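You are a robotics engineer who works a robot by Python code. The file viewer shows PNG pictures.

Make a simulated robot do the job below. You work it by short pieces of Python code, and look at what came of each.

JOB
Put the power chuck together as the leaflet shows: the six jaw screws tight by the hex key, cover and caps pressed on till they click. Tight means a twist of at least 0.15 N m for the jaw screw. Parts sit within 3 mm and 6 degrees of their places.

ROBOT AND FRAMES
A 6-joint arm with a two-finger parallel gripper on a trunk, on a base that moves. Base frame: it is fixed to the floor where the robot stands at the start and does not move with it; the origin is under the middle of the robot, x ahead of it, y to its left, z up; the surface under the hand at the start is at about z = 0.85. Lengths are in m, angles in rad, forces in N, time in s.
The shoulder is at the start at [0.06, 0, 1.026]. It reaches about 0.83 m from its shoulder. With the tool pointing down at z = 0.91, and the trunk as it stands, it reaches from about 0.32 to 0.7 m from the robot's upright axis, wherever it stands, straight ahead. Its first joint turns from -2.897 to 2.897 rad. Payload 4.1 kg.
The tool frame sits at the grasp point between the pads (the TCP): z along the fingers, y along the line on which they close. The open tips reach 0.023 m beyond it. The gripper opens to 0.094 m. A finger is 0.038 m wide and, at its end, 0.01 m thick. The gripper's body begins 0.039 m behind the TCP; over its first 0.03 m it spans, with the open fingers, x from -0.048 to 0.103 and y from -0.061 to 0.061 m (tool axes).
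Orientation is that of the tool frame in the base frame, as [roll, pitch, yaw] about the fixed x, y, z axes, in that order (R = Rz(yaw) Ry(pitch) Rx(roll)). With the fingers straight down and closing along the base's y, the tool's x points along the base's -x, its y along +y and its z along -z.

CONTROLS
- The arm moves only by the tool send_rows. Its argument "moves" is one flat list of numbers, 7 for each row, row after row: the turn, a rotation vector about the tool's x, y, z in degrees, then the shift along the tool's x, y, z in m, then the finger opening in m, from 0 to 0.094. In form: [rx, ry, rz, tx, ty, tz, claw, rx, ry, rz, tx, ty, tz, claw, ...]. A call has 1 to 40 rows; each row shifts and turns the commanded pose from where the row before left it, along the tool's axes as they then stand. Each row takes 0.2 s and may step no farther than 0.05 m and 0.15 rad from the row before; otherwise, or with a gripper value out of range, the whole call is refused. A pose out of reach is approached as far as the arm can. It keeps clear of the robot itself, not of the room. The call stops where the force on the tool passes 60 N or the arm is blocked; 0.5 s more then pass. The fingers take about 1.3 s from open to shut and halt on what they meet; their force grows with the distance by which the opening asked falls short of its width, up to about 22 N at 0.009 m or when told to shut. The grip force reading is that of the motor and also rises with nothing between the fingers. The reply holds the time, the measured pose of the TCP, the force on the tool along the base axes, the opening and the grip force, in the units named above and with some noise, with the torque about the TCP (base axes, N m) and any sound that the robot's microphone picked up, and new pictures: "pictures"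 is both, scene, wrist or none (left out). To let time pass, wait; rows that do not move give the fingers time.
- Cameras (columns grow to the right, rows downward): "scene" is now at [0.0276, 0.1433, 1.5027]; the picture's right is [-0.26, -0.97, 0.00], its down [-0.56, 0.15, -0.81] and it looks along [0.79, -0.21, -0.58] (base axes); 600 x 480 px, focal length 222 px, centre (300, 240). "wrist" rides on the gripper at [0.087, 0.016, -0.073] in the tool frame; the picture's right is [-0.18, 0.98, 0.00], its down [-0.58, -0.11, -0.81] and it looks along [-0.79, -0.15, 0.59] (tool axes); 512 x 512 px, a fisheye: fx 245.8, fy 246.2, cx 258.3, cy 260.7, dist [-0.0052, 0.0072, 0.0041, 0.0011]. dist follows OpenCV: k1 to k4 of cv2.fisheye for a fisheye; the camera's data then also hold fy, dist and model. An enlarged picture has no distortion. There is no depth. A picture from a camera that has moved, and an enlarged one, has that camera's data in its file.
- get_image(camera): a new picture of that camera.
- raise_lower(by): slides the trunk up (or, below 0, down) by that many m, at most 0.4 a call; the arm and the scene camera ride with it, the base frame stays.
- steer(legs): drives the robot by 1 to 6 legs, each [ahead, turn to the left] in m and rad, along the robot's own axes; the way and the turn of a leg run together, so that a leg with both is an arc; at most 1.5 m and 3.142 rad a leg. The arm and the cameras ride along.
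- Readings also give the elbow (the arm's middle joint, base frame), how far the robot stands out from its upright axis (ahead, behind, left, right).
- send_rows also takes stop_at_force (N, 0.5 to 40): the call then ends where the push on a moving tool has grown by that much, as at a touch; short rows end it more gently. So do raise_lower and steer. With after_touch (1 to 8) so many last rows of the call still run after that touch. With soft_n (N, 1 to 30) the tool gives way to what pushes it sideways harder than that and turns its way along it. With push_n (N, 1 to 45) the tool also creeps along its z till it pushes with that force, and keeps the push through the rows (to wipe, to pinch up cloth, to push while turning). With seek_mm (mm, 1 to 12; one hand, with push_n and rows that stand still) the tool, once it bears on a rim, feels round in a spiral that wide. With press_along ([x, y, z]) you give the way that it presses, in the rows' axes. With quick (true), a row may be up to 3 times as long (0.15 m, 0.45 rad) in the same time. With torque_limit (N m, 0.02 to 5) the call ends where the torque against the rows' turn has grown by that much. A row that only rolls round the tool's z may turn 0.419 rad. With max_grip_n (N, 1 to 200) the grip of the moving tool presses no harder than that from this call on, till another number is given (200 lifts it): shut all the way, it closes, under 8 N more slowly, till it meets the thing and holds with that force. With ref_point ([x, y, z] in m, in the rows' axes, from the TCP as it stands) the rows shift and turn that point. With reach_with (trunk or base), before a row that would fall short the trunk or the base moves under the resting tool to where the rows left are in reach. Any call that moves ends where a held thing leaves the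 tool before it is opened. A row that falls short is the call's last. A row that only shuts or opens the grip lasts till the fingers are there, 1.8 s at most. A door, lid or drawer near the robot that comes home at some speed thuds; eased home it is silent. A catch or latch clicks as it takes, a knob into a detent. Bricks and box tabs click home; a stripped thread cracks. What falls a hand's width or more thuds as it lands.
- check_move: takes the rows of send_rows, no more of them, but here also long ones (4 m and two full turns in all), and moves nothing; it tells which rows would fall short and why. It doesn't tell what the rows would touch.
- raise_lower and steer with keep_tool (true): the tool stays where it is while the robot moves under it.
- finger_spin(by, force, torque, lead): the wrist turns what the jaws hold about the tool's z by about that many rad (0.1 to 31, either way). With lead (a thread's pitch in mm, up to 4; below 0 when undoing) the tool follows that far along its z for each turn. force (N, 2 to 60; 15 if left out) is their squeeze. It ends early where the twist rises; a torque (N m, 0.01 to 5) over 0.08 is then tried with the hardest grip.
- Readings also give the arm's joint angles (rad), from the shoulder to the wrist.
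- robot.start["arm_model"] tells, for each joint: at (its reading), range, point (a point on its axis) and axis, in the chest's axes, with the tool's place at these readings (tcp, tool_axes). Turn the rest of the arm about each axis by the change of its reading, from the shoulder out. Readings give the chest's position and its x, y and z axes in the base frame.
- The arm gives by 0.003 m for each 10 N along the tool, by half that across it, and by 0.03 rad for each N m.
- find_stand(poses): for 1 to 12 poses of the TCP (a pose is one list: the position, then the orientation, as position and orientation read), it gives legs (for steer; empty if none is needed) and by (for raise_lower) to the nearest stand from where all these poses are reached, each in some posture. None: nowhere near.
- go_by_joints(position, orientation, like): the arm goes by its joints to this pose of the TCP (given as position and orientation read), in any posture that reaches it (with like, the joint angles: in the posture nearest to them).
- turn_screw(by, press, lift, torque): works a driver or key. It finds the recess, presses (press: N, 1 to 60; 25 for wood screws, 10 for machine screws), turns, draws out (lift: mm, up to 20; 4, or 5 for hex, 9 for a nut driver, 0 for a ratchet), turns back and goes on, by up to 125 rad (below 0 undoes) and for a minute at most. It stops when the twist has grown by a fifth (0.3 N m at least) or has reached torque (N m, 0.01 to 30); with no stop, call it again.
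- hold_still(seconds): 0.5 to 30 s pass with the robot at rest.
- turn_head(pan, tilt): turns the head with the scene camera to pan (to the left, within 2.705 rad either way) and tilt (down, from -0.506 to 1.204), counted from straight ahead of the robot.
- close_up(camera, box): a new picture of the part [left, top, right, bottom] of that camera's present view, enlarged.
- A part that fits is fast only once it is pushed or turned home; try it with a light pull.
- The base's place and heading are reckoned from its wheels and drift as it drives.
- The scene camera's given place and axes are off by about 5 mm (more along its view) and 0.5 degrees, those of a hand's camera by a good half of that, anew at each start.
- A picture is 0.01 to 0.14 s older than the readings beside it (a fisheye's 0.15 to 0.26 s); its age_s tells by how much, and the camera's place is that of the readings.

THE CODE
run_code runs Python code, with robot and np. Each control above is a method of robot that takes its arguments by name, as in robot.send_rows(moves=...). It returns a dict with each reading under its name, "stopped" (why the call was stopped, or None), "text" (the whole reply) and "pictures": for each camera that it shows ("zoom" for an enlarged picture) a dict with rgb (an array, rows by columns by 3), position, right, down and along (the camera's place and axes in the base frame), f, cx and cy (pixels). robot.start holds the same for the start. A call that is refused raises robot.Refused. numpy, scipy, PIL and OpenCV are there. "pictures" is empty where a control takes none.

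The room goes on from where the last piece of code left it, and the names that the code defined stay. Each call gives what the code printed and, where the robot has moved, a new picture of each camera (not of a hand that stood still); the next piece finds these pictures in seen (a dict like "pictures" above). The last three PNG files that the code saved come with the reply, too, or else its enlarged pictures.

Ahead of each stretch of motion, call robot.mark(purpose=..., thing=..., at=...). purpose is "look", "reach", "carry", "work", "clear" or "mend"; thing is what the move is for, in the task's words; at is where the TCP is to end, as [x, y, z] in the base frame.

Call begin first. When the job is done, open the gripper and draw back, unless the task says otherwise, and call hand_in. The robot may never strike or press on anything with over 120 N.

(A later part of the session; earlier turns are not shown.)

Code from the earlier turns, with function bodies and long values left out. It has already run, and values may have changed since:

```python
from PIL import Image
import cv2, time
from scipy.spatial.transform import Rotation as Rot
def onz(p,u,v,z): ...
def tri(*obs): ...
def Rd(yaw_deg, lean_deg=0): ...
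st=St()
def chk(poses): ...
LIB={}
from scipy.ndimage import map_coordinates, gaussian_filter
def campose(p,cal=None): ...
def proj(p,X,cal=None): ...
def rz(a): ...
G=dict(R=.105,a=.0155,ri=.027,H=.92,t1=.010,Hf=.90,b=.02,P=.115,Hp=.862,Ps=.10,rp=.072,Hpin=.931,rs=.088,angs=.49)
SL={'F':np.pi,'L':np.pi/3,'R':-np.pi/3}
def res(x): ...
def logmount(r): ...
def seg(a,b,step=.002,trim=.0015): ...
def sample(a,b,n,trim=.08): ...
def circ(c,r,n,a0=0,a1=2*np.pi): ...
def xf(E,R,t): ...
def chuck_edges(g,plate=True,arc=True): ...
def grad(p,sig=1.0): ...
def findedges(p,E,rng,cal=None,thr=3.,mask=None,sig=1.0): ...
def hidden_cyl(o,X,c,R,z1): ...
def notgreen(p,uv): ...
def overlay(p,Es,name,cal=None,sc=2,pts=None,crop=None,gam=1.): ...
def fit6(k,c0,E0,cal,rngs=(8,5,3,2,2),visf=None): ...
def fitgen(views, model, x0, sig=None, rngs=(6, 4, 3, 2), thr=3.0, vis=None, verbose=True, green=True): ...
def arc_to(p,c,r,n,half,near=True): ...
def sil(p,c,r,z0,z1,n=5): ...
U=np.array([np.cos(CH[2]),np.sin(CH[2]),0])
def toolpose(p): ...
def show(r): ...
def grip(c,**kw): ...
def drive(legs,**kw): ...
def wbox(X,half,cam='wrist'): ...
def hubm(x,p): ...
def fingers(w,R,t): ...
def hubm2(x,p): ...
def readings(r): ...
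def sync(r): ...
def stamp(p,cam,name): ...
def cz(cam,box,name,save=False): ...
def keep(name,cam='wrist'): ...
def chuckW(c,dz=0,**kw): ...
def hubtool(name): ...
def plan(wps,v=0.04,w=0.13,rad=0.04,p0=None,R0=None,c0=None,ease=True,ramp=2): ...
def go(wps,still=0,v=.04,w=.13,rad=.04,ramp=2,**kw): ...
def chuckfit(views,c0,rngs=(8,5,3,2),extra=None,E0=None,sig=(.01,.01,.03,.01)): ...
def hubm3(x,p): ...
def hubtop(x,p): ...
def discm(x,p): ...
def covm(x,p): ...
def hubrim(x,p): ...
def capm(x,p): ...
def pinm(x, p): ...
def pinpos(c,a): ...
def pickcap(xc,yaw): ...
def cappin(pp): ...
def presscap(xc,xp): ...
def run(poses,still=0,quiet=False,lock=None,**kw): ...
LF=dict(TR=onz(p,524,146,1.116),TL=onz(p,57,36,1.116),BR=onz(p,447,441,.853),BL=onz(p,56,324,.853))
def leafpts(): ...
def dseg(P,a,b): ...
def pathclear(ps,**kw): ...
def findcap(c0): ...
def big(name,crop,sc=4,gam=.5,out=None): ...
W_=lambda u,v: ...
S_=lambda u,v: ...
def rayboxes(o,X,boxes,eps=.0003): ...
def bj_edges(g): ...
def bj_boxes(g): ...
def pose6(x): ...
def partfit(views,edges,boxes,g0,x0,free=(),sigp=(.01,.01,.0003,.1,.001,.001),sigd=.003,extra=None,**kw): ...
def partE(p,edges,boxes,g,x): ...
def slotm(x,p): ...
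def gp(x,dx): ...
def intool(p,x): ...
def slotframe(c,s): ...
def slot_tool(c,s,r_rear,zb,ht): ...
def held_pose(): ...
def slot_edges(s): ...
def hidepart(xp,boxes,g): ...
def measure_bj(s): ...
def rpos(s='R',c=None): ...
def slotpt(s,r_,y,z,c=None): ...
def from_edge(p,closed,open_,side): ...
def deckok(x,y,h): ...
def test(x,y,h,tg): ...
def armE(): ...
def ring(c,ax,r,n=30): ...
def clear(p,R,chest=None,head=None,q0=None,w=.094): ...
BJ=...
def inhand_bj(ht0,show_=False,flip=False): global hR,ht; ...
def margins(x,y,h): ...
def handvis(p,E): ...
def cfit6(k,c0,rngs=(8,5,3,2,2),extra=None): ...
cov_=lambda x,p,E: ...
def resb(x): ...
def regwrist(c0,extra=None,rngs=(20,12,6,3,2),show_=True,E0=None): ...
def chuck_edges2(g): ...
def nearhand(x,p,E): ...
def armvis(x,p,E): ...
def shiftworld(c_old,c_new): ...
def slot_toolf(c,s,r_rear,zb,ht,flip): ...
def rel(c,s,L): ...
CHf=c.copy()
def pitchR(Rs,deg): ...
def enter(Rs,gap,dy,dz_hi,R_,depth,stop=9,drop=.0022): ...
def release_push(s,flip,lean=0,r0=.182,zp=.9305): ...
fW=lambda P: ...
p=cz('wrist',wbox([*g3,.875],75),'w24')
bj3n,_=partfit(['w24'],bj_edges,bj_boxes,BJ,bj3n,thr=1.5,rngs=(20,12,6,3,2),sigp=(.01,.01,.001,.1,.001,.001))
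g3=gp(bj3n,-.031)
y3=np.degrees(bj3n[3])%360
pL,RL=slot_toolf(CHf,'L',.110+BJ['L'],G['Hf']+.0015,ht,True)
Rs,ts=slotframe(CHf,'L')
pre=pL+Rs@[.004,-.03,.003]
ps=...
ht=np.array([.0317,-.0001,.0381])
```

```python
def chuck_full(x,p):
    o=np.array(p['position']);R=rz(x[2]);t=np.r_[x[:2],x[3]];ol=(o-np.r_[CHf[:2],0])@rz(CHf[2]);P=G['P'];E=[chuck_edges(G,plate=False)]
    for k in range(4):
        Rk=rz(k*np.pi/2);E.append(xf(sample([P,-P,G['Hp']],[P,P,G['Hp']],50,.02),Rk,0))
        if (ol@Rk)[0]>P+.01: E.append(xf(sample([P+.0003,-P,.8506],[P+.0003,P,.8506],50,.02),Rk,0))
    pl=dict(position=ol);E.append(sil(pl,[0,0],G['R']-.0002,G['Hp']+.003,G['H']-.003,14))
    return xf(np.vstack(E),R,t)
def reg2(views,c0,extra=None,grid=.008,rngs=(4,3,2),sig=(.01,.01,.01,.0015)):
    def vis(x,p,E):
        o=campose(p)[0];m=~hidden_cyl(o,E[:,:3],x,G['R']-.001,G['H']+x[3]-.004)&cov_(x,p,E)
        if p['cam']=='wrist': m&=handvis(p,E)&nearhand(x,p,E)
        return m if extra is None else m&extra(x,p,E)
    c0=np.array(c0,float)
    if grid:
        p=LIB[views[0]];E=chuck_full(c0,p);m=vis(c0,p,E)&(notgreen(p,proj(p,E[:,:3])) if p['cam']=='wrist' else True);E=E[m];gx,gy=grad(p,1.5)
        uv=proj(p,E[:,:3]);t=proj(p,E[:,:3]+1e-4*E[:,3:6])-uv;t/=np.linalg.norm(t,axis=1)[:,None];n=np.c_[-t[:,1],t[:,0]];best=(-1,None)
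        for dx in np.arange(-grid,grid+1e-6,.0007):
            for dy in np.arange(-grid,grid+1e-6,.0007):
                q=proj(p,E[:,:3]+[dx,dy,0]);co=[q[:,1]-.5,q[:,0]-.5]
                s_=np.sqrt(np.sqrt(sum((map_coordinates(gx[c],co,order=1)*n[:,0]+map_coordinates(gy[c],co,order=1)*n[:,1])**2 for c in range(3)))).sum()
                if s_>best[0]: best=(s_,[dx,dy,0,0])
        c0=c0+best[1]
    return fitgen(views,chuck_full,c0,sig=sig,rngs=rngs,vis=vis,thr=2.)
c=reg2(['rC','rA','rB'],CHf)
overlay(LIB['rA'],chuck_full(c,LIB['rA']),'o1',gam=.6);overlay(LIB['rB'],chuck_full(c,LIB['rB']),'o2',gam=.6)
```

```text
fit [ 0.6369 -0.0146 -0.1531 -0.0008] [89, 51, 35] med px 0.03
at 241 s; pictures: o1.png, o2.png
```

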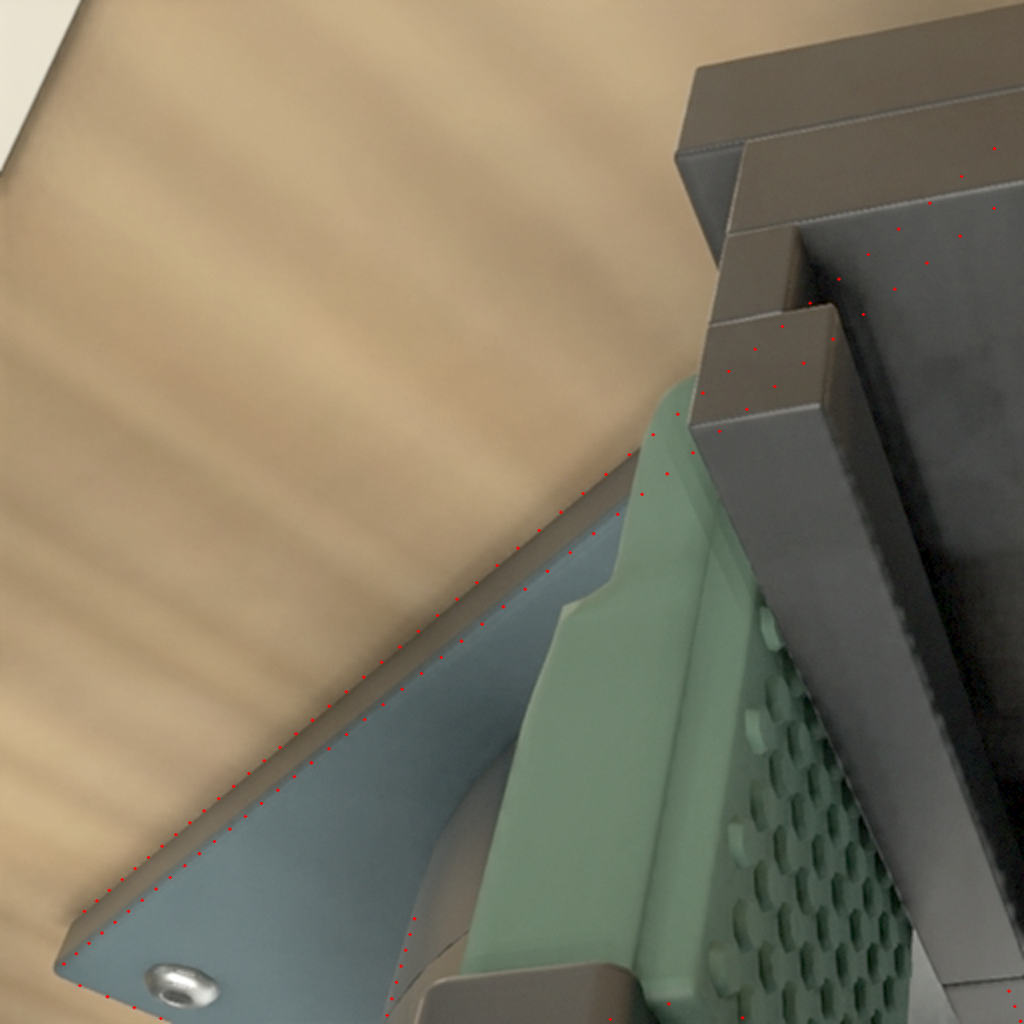

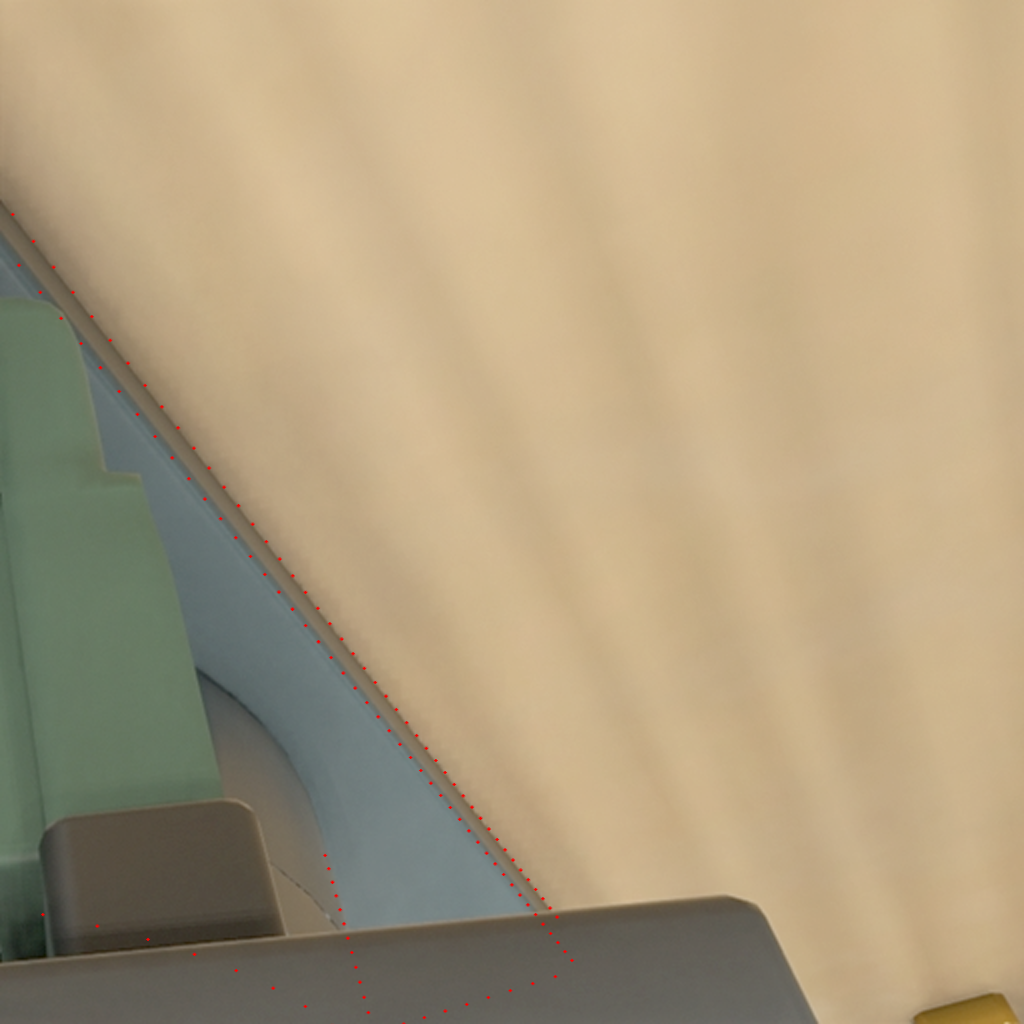

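```python
shiftworld(CHf,c);CHf=c.copy();Rs,ts=slotframe(CHf,'L')
pL,RL=slot_toolf(CHf,'L',.1085+BJ['L'],G['Hf']+.0015,ht,True);print(clear(pL,RL,w=.03))
r=go([(pL,RL)],v=.006,ramp=2,still=2,stop_at_force=5)
cz('wrist',[130,150,250,280],'rA');cz('wrist',[295,150,425,290],'rB');cz('wrist',[110,60,410,300],'rC')
c=reg2(['rC','rA','rB'],CHf,grid=.003);rel(c,'L',BJ['L']);overlay(LIB['rC'],chuck_full(c,LIB['rC']),'o1',gam=.6)
```

```text
(0.014, 'hand', 0.0, array([ 0.7583,  0.4592,  0.    ,  2.3387, -0.0001,  0.3436,  1.9803]))
t 243.1 p [0.731  0.102  0.9359] yaw 51.21 z-axis [-0.0038  0.0034 -1.    ] F [-0.5, 0.3, -6.3] T [0.01, -0.02, 0.01] w 0.0279 gf 21.8  
   > mean force: [0.1, 0.29, -5.88]
   cam-cmd [ 1.4 -0.1  0. ] tcp-cmd [ 0.2 -0.1  1.4] deg [ 0.19  0.22 -0.01] q [0.752, 0.456, 0.0, 2.337, 0.002, 0.354, 1.981] chest z 1.1538
fit [ 0.6379 -0.0146 -0.1528 -0.0005] [120, 31, 86] med px 0.44
lead [108.02   0.72   1.53] rear [180.83   0.68   1.54]
at 243 s; pictures: scene, wrist, o1.png
```

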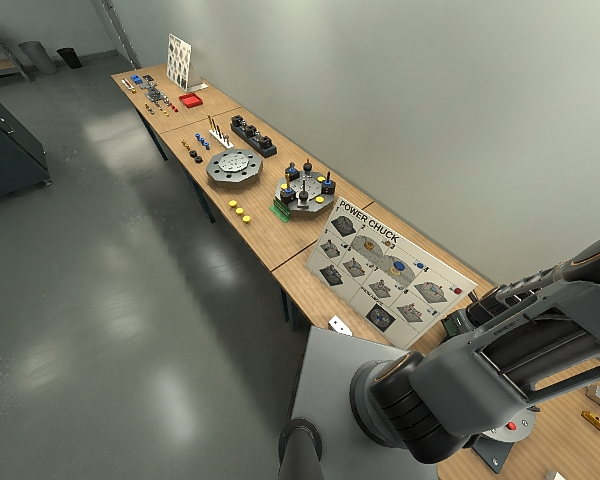

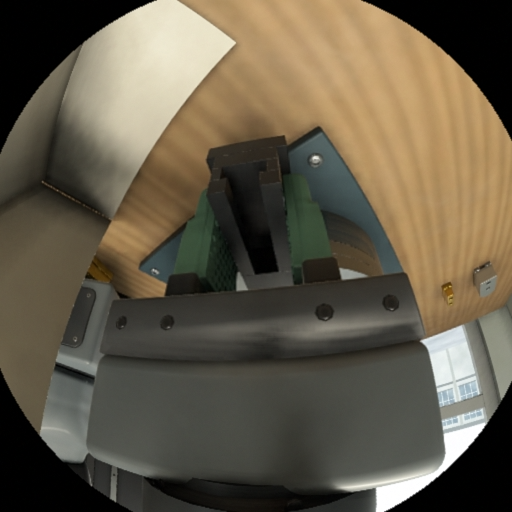

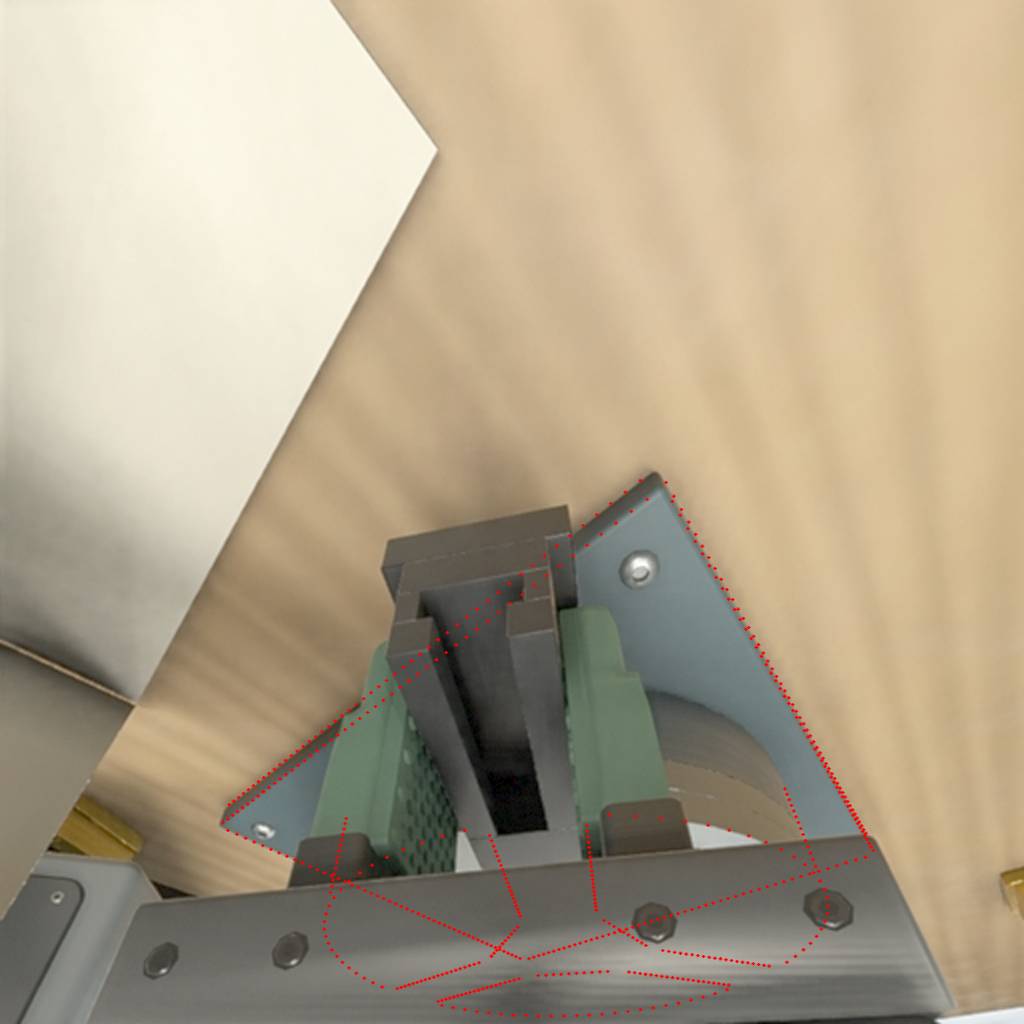

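```python
CHf=c.copy();Rs,ts=slotframe(CHf,'L')
robot.mark(purpose='work',thing='base jaw',at=list(st.cp+Rs@[-.024,0,0]))
r=enter(Rs,.0043,-.0005,0,st.cR,.0185)
print(rpos('L'));lead,rear=rel(CHf,'L',BJ['L'])
Rt=Rd(np.degrees(CHf[2]+SL['L']));Rl=pitchR(Rs,-22)@Rt;print(Rl[:,2]@Rs)
for r0 in (.16,.175,.19): print(clear(slotpt('L',r0,0,.934),Rl,w=.037))
pathclear(plan([(slotpt('L',.15,0,.937),pitchR(Rs,-16)@Rt,.037),(slotpt('L',.186,0,.937),Rl,.037)],v=.015,w=.09,ramp=1))
```

```text
t 248.1 p [0.7164 0.0831 0.9343] yaw 51.25 z-axis [-0.0043  0.0029 -1.    ] F [0.3, 0.5, -6.2] T [0.03, -0.05, -0.01] w 0.0279 gf 21.8  
   > mean force: [-0.32, -0.1, -6.1]
   cam-cmd [-0.6  0.5 -0.2] tcp-cmd [0.8 0.9 0.9] deg [0.11 0.18 0.03] q [0.822, 0.447, 0.0, 2.365, 0.003, 0.333, 1.911] chest z 1.1538
[0.1259 0.0003 0.9352]
lead [84.2   0.2  -0.05] rear [157.01   0.21  -0.08]
[ 0.3746 -0.     -0.9272]
(0.025, 'hand', 0.0, array([0.9286, 0.4837, 0.    , 2.3893, 1.1555, 0.4091, 0.7048]))
(0.017, 'hand', 0.0, array([0.8809, 0.4892, 0.    , 2.3759, 1.1728, 0.4004, 0.736 ]))
(0.014, 'hand', 0.0, array([0.8344, 0.4958, 0.    , 2.3602, 1.1854, 0.3921, 0.7707]))
min clearance (0.013, 'hand') ik err 0.0 end q [0.85 0.48 0.   2.37 1.16 0.4  0.78]
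at 248 s; pictures: scene, wrist
```

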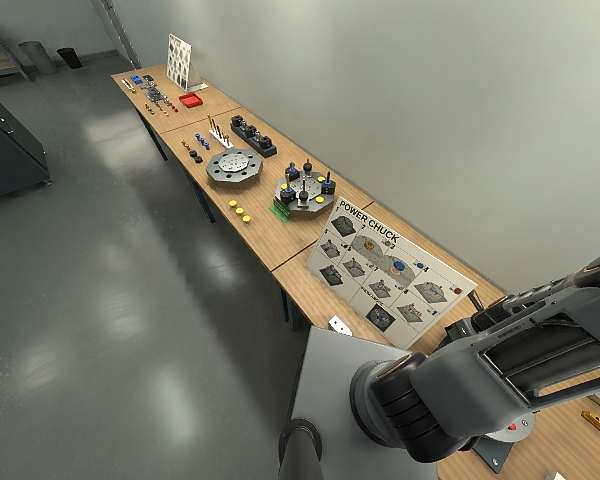

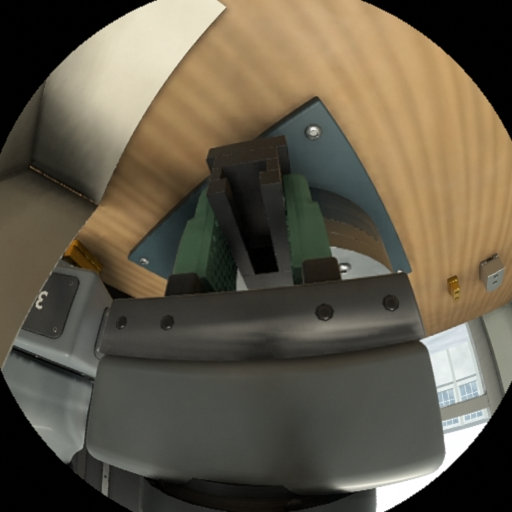

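```python
Rl=Rot.from_rotvec(Rs[:,0]*np.radians(7)).as_matrix()@pitchR(Rs,-18)@Rt;Re=pitchR(Rs,-12)@Rt;print(Rl[:,2]@Rs)
r=run(plan([(st.cp+[0,0,-.0022],)],v=.0008,ramp=0)+[(st.cp+[0,0,-.0022],st.cR,.044)],quiet=True);r=grip(.044,quiet=True)
sync(r);st.claw=.044
ps=plan([(slotpt('L',.142,0,.937),Rot.from_rotvec(Rs[:,0]*np.radians(4)).as_matrix()@pitchR(Rs,-12)@Rt,.044),(slotpt('L',.184,-.002,.936),Rl,.044)],v=.012,w=.05,ramp=1);pathclear(ps);o=chk(ps)
robot.mark(purpose='work',thing='base jaw',at=list(slotpt('L',.124,0,.933)))
r=run(ps,stop_at_force=5)
if not r['stopped']:
    r=grip(.004,quiet=True)
    ps=plan([(slotpt('L',.15,-.001,.934),Rl),(slotpt('L',.134,0,.933),Re),(slotpt('L',.119,0,.933),Re)],v=.004,w=.04,ramp=1,rad=.003);pathclear(ps)
    r=run(ps,stop_at_force=8);print(rpos('L'))
```

```text
[ 0.309   0.1159 -0.944 ]
min clearance (0.024, 'hand') ik err 0.0 end q [0.84 0.51 0.   2.28 0.79 0.49 1.19]
every row is in reach
t 252.7 p [0.7545 0.1278 0.9358] yaw 49.05 z-axis [ 0.103   0.3157 -0.9433] F [-0.1, 0.5, 0.8] T [-0.04, 0.01, -0.02] w 0.0439 gf 0.0  
   cam-cmd [-0.9  0.  -0.2] tcp-cmd [ 0.1  0.6 -0.5] deg [ 0.12 -0.03  0.09] q [0.838, 0.511, 0.0, 2.283, 0.789, 0.485, 1.187] chest z 1.1538
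min clearance (0.024, 'hand') ik err 0.0 end q [0.97 0.45 0.   2.4  0.71 0.32 1.09]
t 254.9 p [0.7502 0.1228 0.9355] yaw 48.90 z-axis [ 0.1042  0.317  -0.9427] F [0.4, -0.1, 0.3] T [0.01, -0.02, 0.0] w 0.0039 gf 0.1 STOP: stopped in row 4: the force on the tool changed by as much as was asked; the commanded pose now lies on the row's line, as far along as the tool got
   cam-cmd [39.1 43.2  4.6] tcp-cmd [39.2 43.5  2.7] deg [ 9.27  1.65 -0.41] q [0.855, 0.508, 0.0, 2.286, 0.78, 0.49, 1.176] chest z 1.1538
[ 0.1773 -0.0034  0.9372]
at 255 s; pictures: scene, wrist
```

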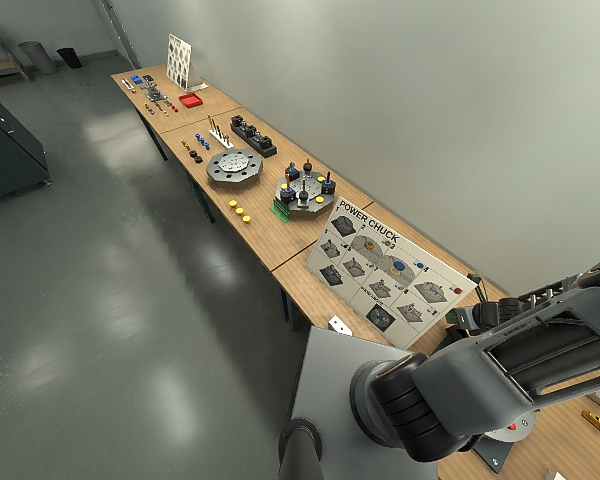

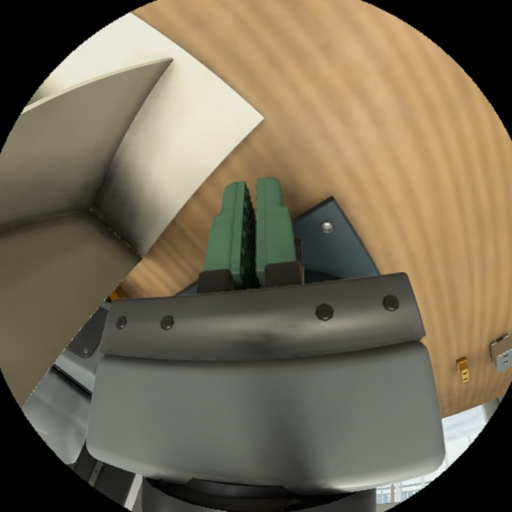

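```python
rollR=lambda Rs,deg:Rot.from_rotvec(Rs[:,0]*np.radians(deg)).as_matrix()
st.cR=st.R.copy()
Rl=rollR(Rs,16)@Rt
ps=plan([(slotpt('L',.179,-.005,.932),Rl)],v=.01,w=.05,ramp=1);pathclear(ps)
ps2=plan([(slotpt('L',.15,-.005,.931),Rl),(slotpt('L',.128,-.0005,.931),rollR(Rs,2)@Rt),(slotpt('L',.118,0,.931),Rt)],p0=ps[-1][0],R0=Rl,v=.003,w=.04,ramp=2,rad=.003);pathclear(ps2)
r=run(ps+ps2,stop_at_force=9);print(rpos('L'))
```

```text
min clearance (0.025, 'hand') ik err 0.0 end q [0.74 0.6  0.   2.11 0.18 0.7  1.85]
min clearance (0.027, 'hand') ik err 0.0 end q [ 0.85  0.46  0.    2.37 -0.    0.31  1.89]
t 262.1 p [0.7145 0.0805 0.931 ] yaw 51.40 z-axis [-0.0011 -0.0059 -1.    ] F [2.9, 4.1, -0.4] T [-0.01, 0.02, -0.01] w 0.0039 gf 0.5 STOP: stopped in row 32: the force on the tool changed by as much as was asked; the commanded pose now lies on the row's line, as far along as the tool got
   cam-cmd [4.3 1.9 2.1] tcp-cmd [ 3.2  2.5 -0.1] deg [-0.34  0.06  0.15] q [0.833, 0.456, 0.0, 2.367, -0.021, 0.316, 1.922] chest z 1.1538
[ 0.1221 -0.0015  0.9325]
at 262 s; pictures: scene, wrist
```

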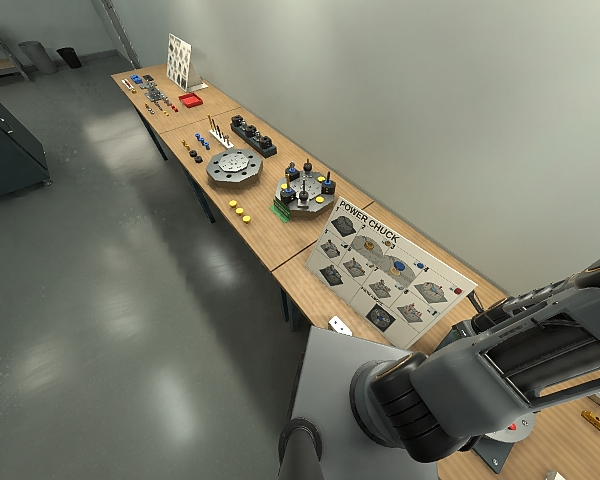

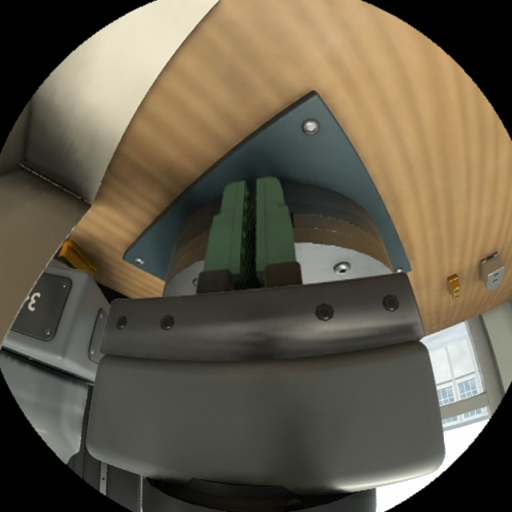

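```python
TN=dict(L=.055,a=.006,b=.009,h1=.0075,H=.0215,x1=-.0135,x2=-.0415,rh=.0042)
def tn_edges(g):
    L,a,b,h1,H=[g[k] for k in ('L','a','b','h1','H')];E=[]
    for k in (1,-1):
        E+=[sample([-.002,k*a,H],[-L+.002,k*a,H],24,.02),sample([-.003,k*b,h1],[-L+.003,k*b,h1],18,.03),sample([-.003,k*b,0],[-L+.003,k*b,0],18,.03),sample([-.003,k*a,h1],[-L+.003,k*a,h1],12,.03)]
    for x in (0,-L): E+=[sample([x,-a+.0015,H],[x,a-.0015,H],8),sample([x,-b+.0025,0],[x,b-.0025,0],8)]
    E+=[circ([g['x1'],0,H],g['rh'],20),circ([g['x2'],0,H],g['rh'],20)]
    return np.vstack(E)
def tn_boxes(g): return [([-g['L'],-g['b'],0],[0,g['b'],g['h1']]),([-g['L'],-g['a'],0],[0,g['a'],g['H']])]
w,s_=LIB['w2parts'],LIB['s3parts']
h1=tri((w,336,278),(s_,356,237));h2=tri((w,318.5,228),(s_,403,253));print(h1,h2,np.linalg.norm(h1[0]-h2[0]))
d=(h2[0]-h1[0]);d[2]=0;d/=np.linalg.norm(d);o_=h2[0]+.0135*d
tn1,TN=partfit(['w2parts','s3parts'],tn_edges,tn_boxes,TN,[o_[0],o_[1],.8503,np.arctan2(d[1],d[0]),0,0],free=('H',),rngs=(5,3,2),thr=2)
tn1b,TN=partfit(['w11tn'],tn_edges,tn_boxes,TN,tn1,free=('L','a','b','h1','H','x1','x2','rh'),rngs=(20,12,8,5,3,2),thr=2,sigp=(.01,.01,.0001,.1,.001,.001))
p=LIB['w11tn'];overlay(p,partE(p,tn_edges,tn_boxes,TN,tn1b),'o1',gam=.7)
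p=LIB['w24tn'];a=onz(p,196,379,.8503+TN['H']);b=onz(p,224,286,.8503+TN['H']);d=(b-a)/np.linalg.norm(b-a);o_=b-TN['x1']*d;print(np.linalg.norm(b-a))
tn3,TN3=partfit(['w24tn'],tn_edges,tn_boxes,TN,[o_[0],o_[1],.8503,np.arctan2(d[1],d[0]),0,0],free=('L','a','b','h1','H','x1','x2','rh'),rngs=(8,5,3,2),thr=2,sigp=(.01,.01,.0001,.1,.001,.001));overlay(p,partE(p,tn_edges,tn_boxes,TN3,tn3),'o2',gam=.7)
big('w11tj',(0,0,512,512),2,.7,'o3')
```

```text
(array([ 0.7766, -0.2718,  0.8732]), [0.0003964479118866284, 0.00039644791188670045]) (array([ 0.7719, -0.2974,  0.8739]), [0.0004025641238233417, 0.0004025641238235132]) 0.02600238686505086
fit [ 0.7692 -0.3114  0.8522 -1.7302 -0.0001 -0.      0.0221] [152, 149] med px 0.28
{'H': 22.13}
fit [ 0.7663 -0.3112  0.8522 -1.712  -0.0002  0.0209  0.0527  0.0056  0.0076  0.0092  0.0242 -0.0139 -0.0387  0.004 ] [160] med px 0.24
{'L': 52.66, 'a': 5.58, 'b': 7.58, 'h1': 9.16, 'H': 24.21, 'x1': -13.88, 'x2': -38.68, 'rh': 4.05}
0.026075992860417934
fit [ 0.8575  0.2943  0.8503 -2.4286  0.     -0.      0.0552  0.0057  0.0088  0.0085  0.0228 -0.0145 -0.0406  0.0042] [160] med px 0.04
{'L': 55.17, 'a': 5.7, 'b': 8.75, 'h1': 8.49, 'H': 22.82, 'x1': -14.47, 'x2': -40.62, 'rh': 4.21}
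at 262 s; pictures: o1.png, o2.png, o3.png
```

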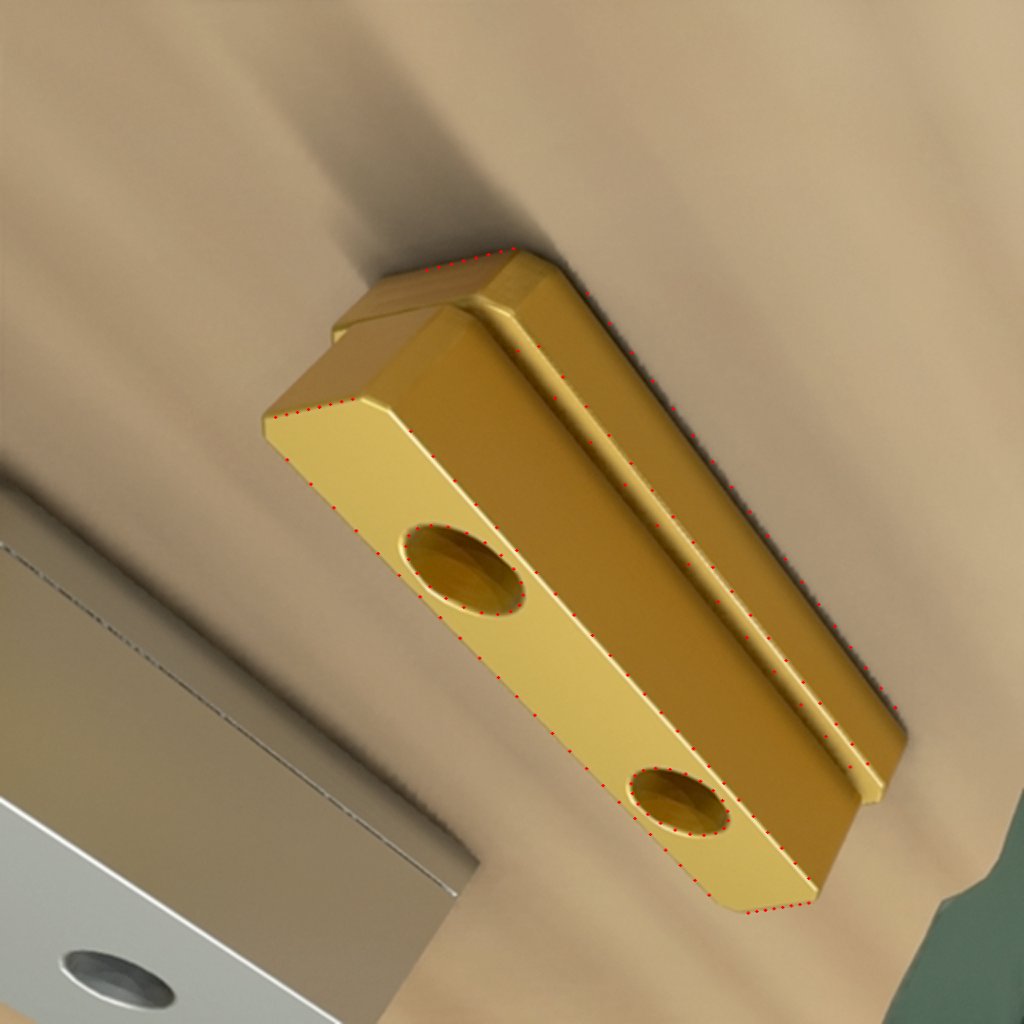

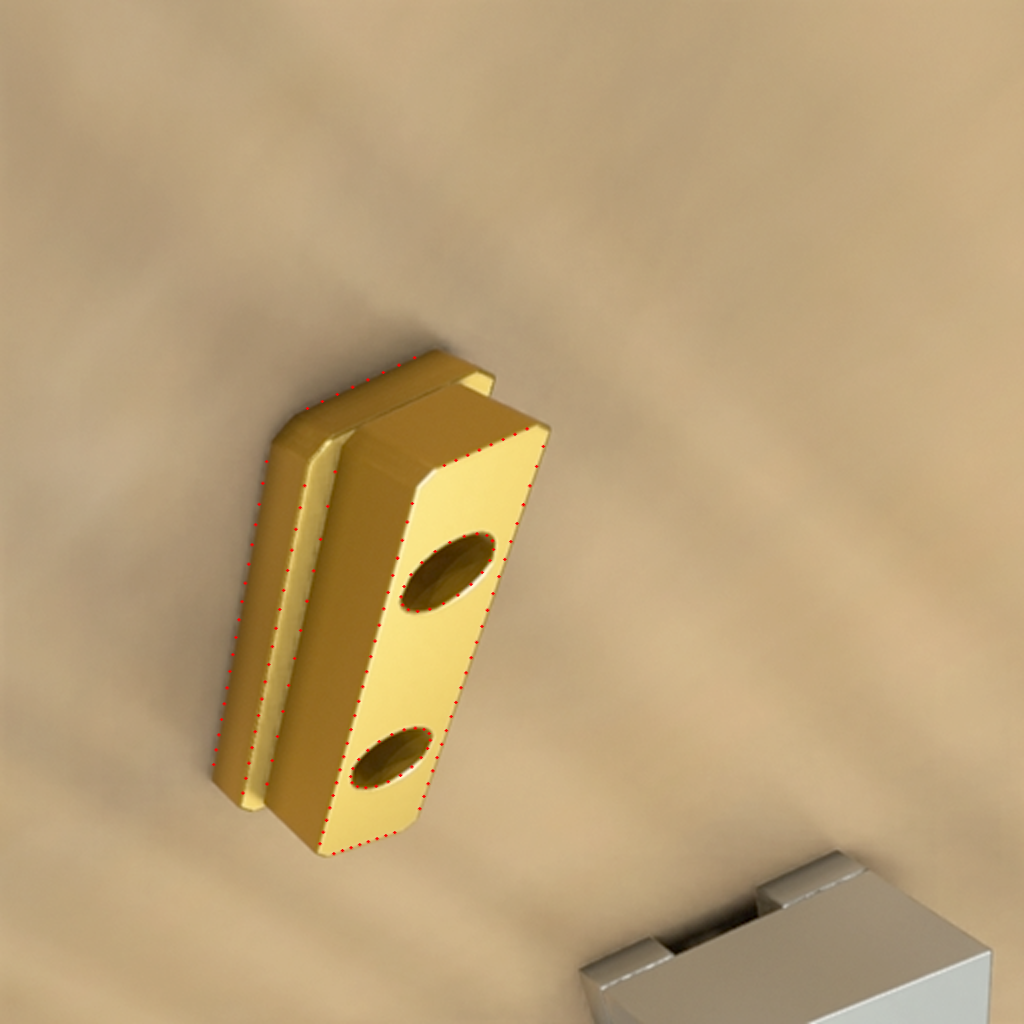

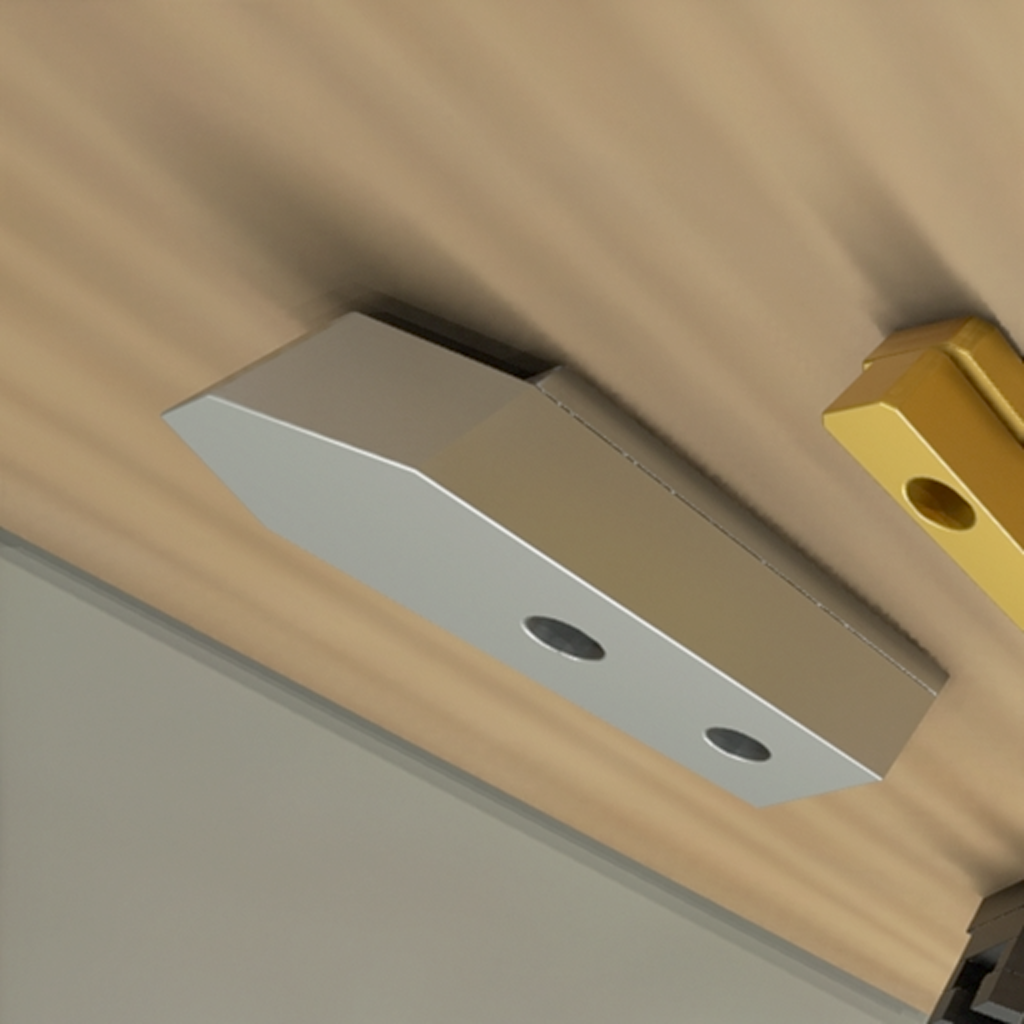

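```python
TN=dict(TN3) if isinstance(TN3,dict) else TN3
p=keep('S13','scene');Image.fromarray(cv2.resize(p['rgb'],None,fx=2,fy=2,interpolation=cv2.INTER_CUBIC)).save('S13.png')
p=keep('W29');Image.fromarray(cv2.resize(p['rgb'],None,fx=2,fy=2,interpolation=cv2.INTER_CUBIC)).save('W29.png')
Image.fromarray(LIB['leafW']['rgb']).save('leafW.png')
```

```text
at 262 s; pictures: S13.png, W29.png, leafW.png
```

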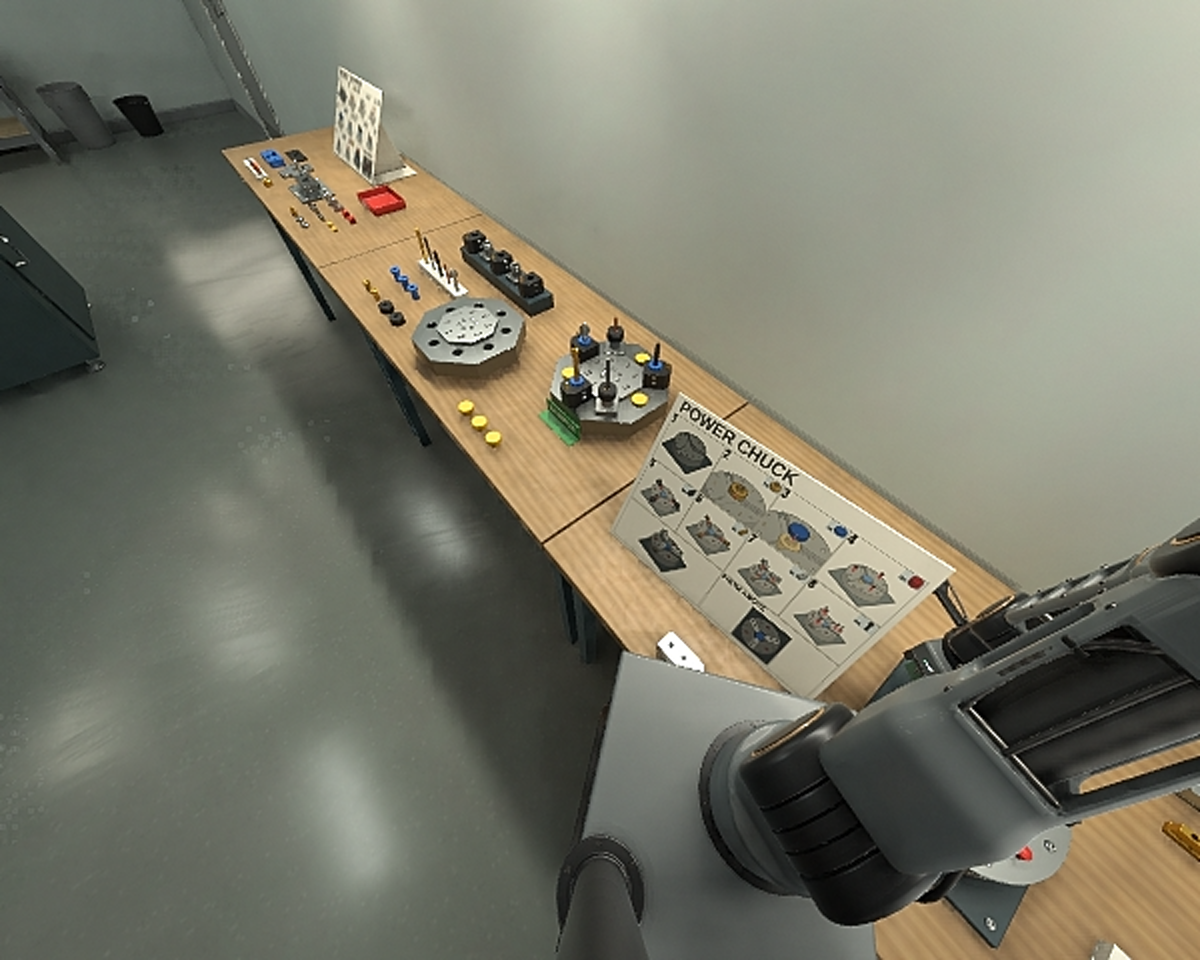

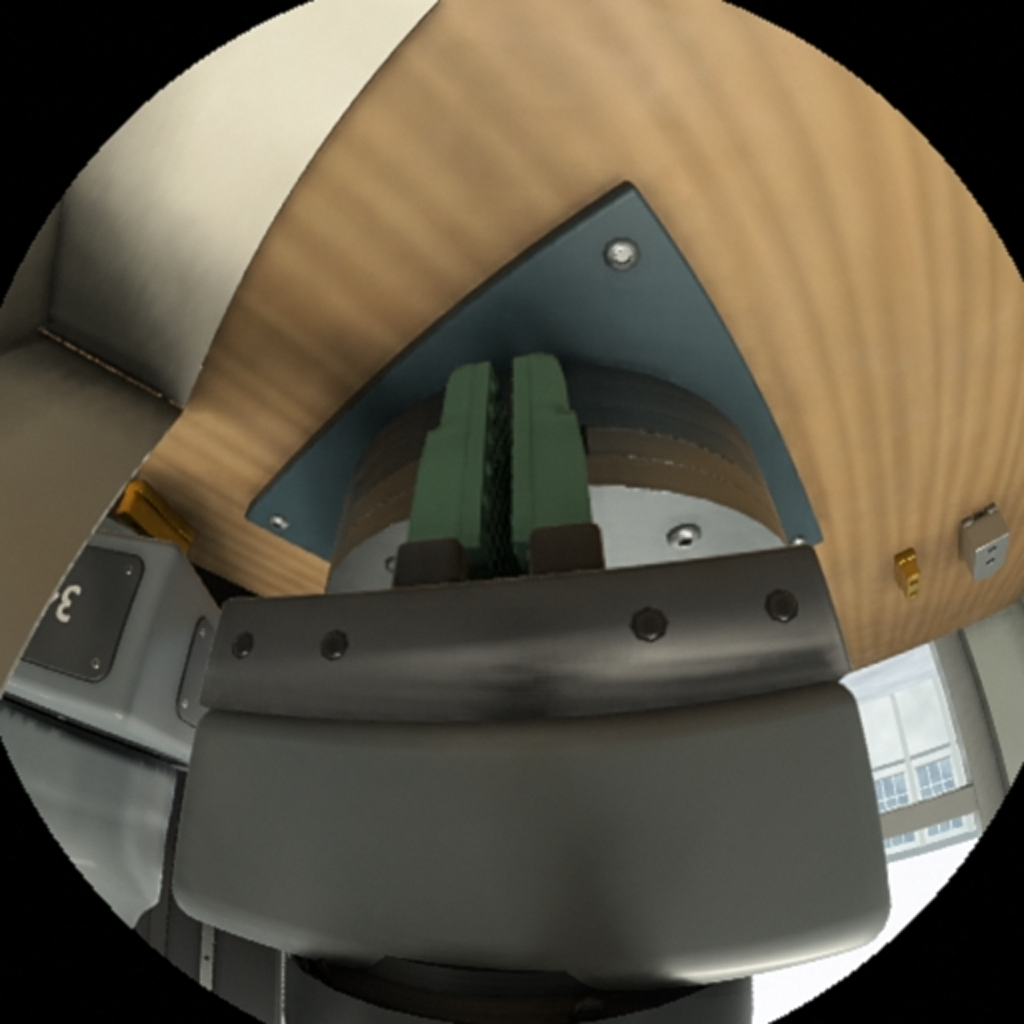

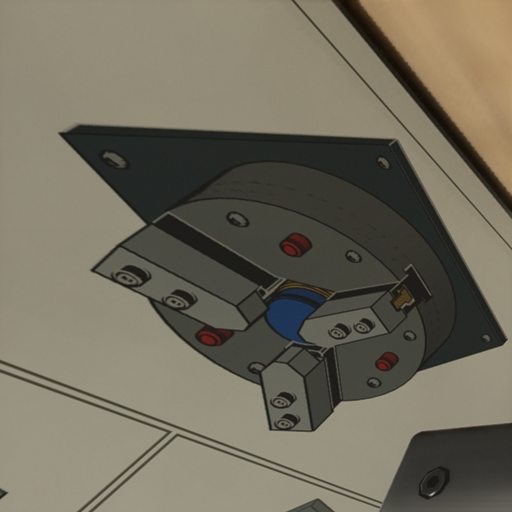

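```python
for k in ['above','final','W28']:
    print(k,LIB[k]['rgb'].shape,LIB[k]['cam'])
    Image.fromarray(cv2.resize(LIB[k]['rgb'],None,fx=2,fy=2,interpolation=cv2.INTER_CUBIC)).save(k+'.png')
print(LF, U, tn3)
```

```text
above (480, 600, 3) scene
final (480, 600, 3) scene
W28 (512, 512, 3) wrist
{'TR': array([0.7379, 0.1614, 1.116 ]), 'TL': array([0.7608, 0.579 , 1.116 ]), 'BR': array([0.5908, 0.1695, 0.853 ]), 'BL': array([0.6115, 0.5891, 0.853 ])} [ 0.9865 -0.1635  0.    ] [ 0.8575  0.2943  0.8503 -2.4286  0.     -0.    ]
at 262 s; pictures: above.png, final.png, W28.png
```

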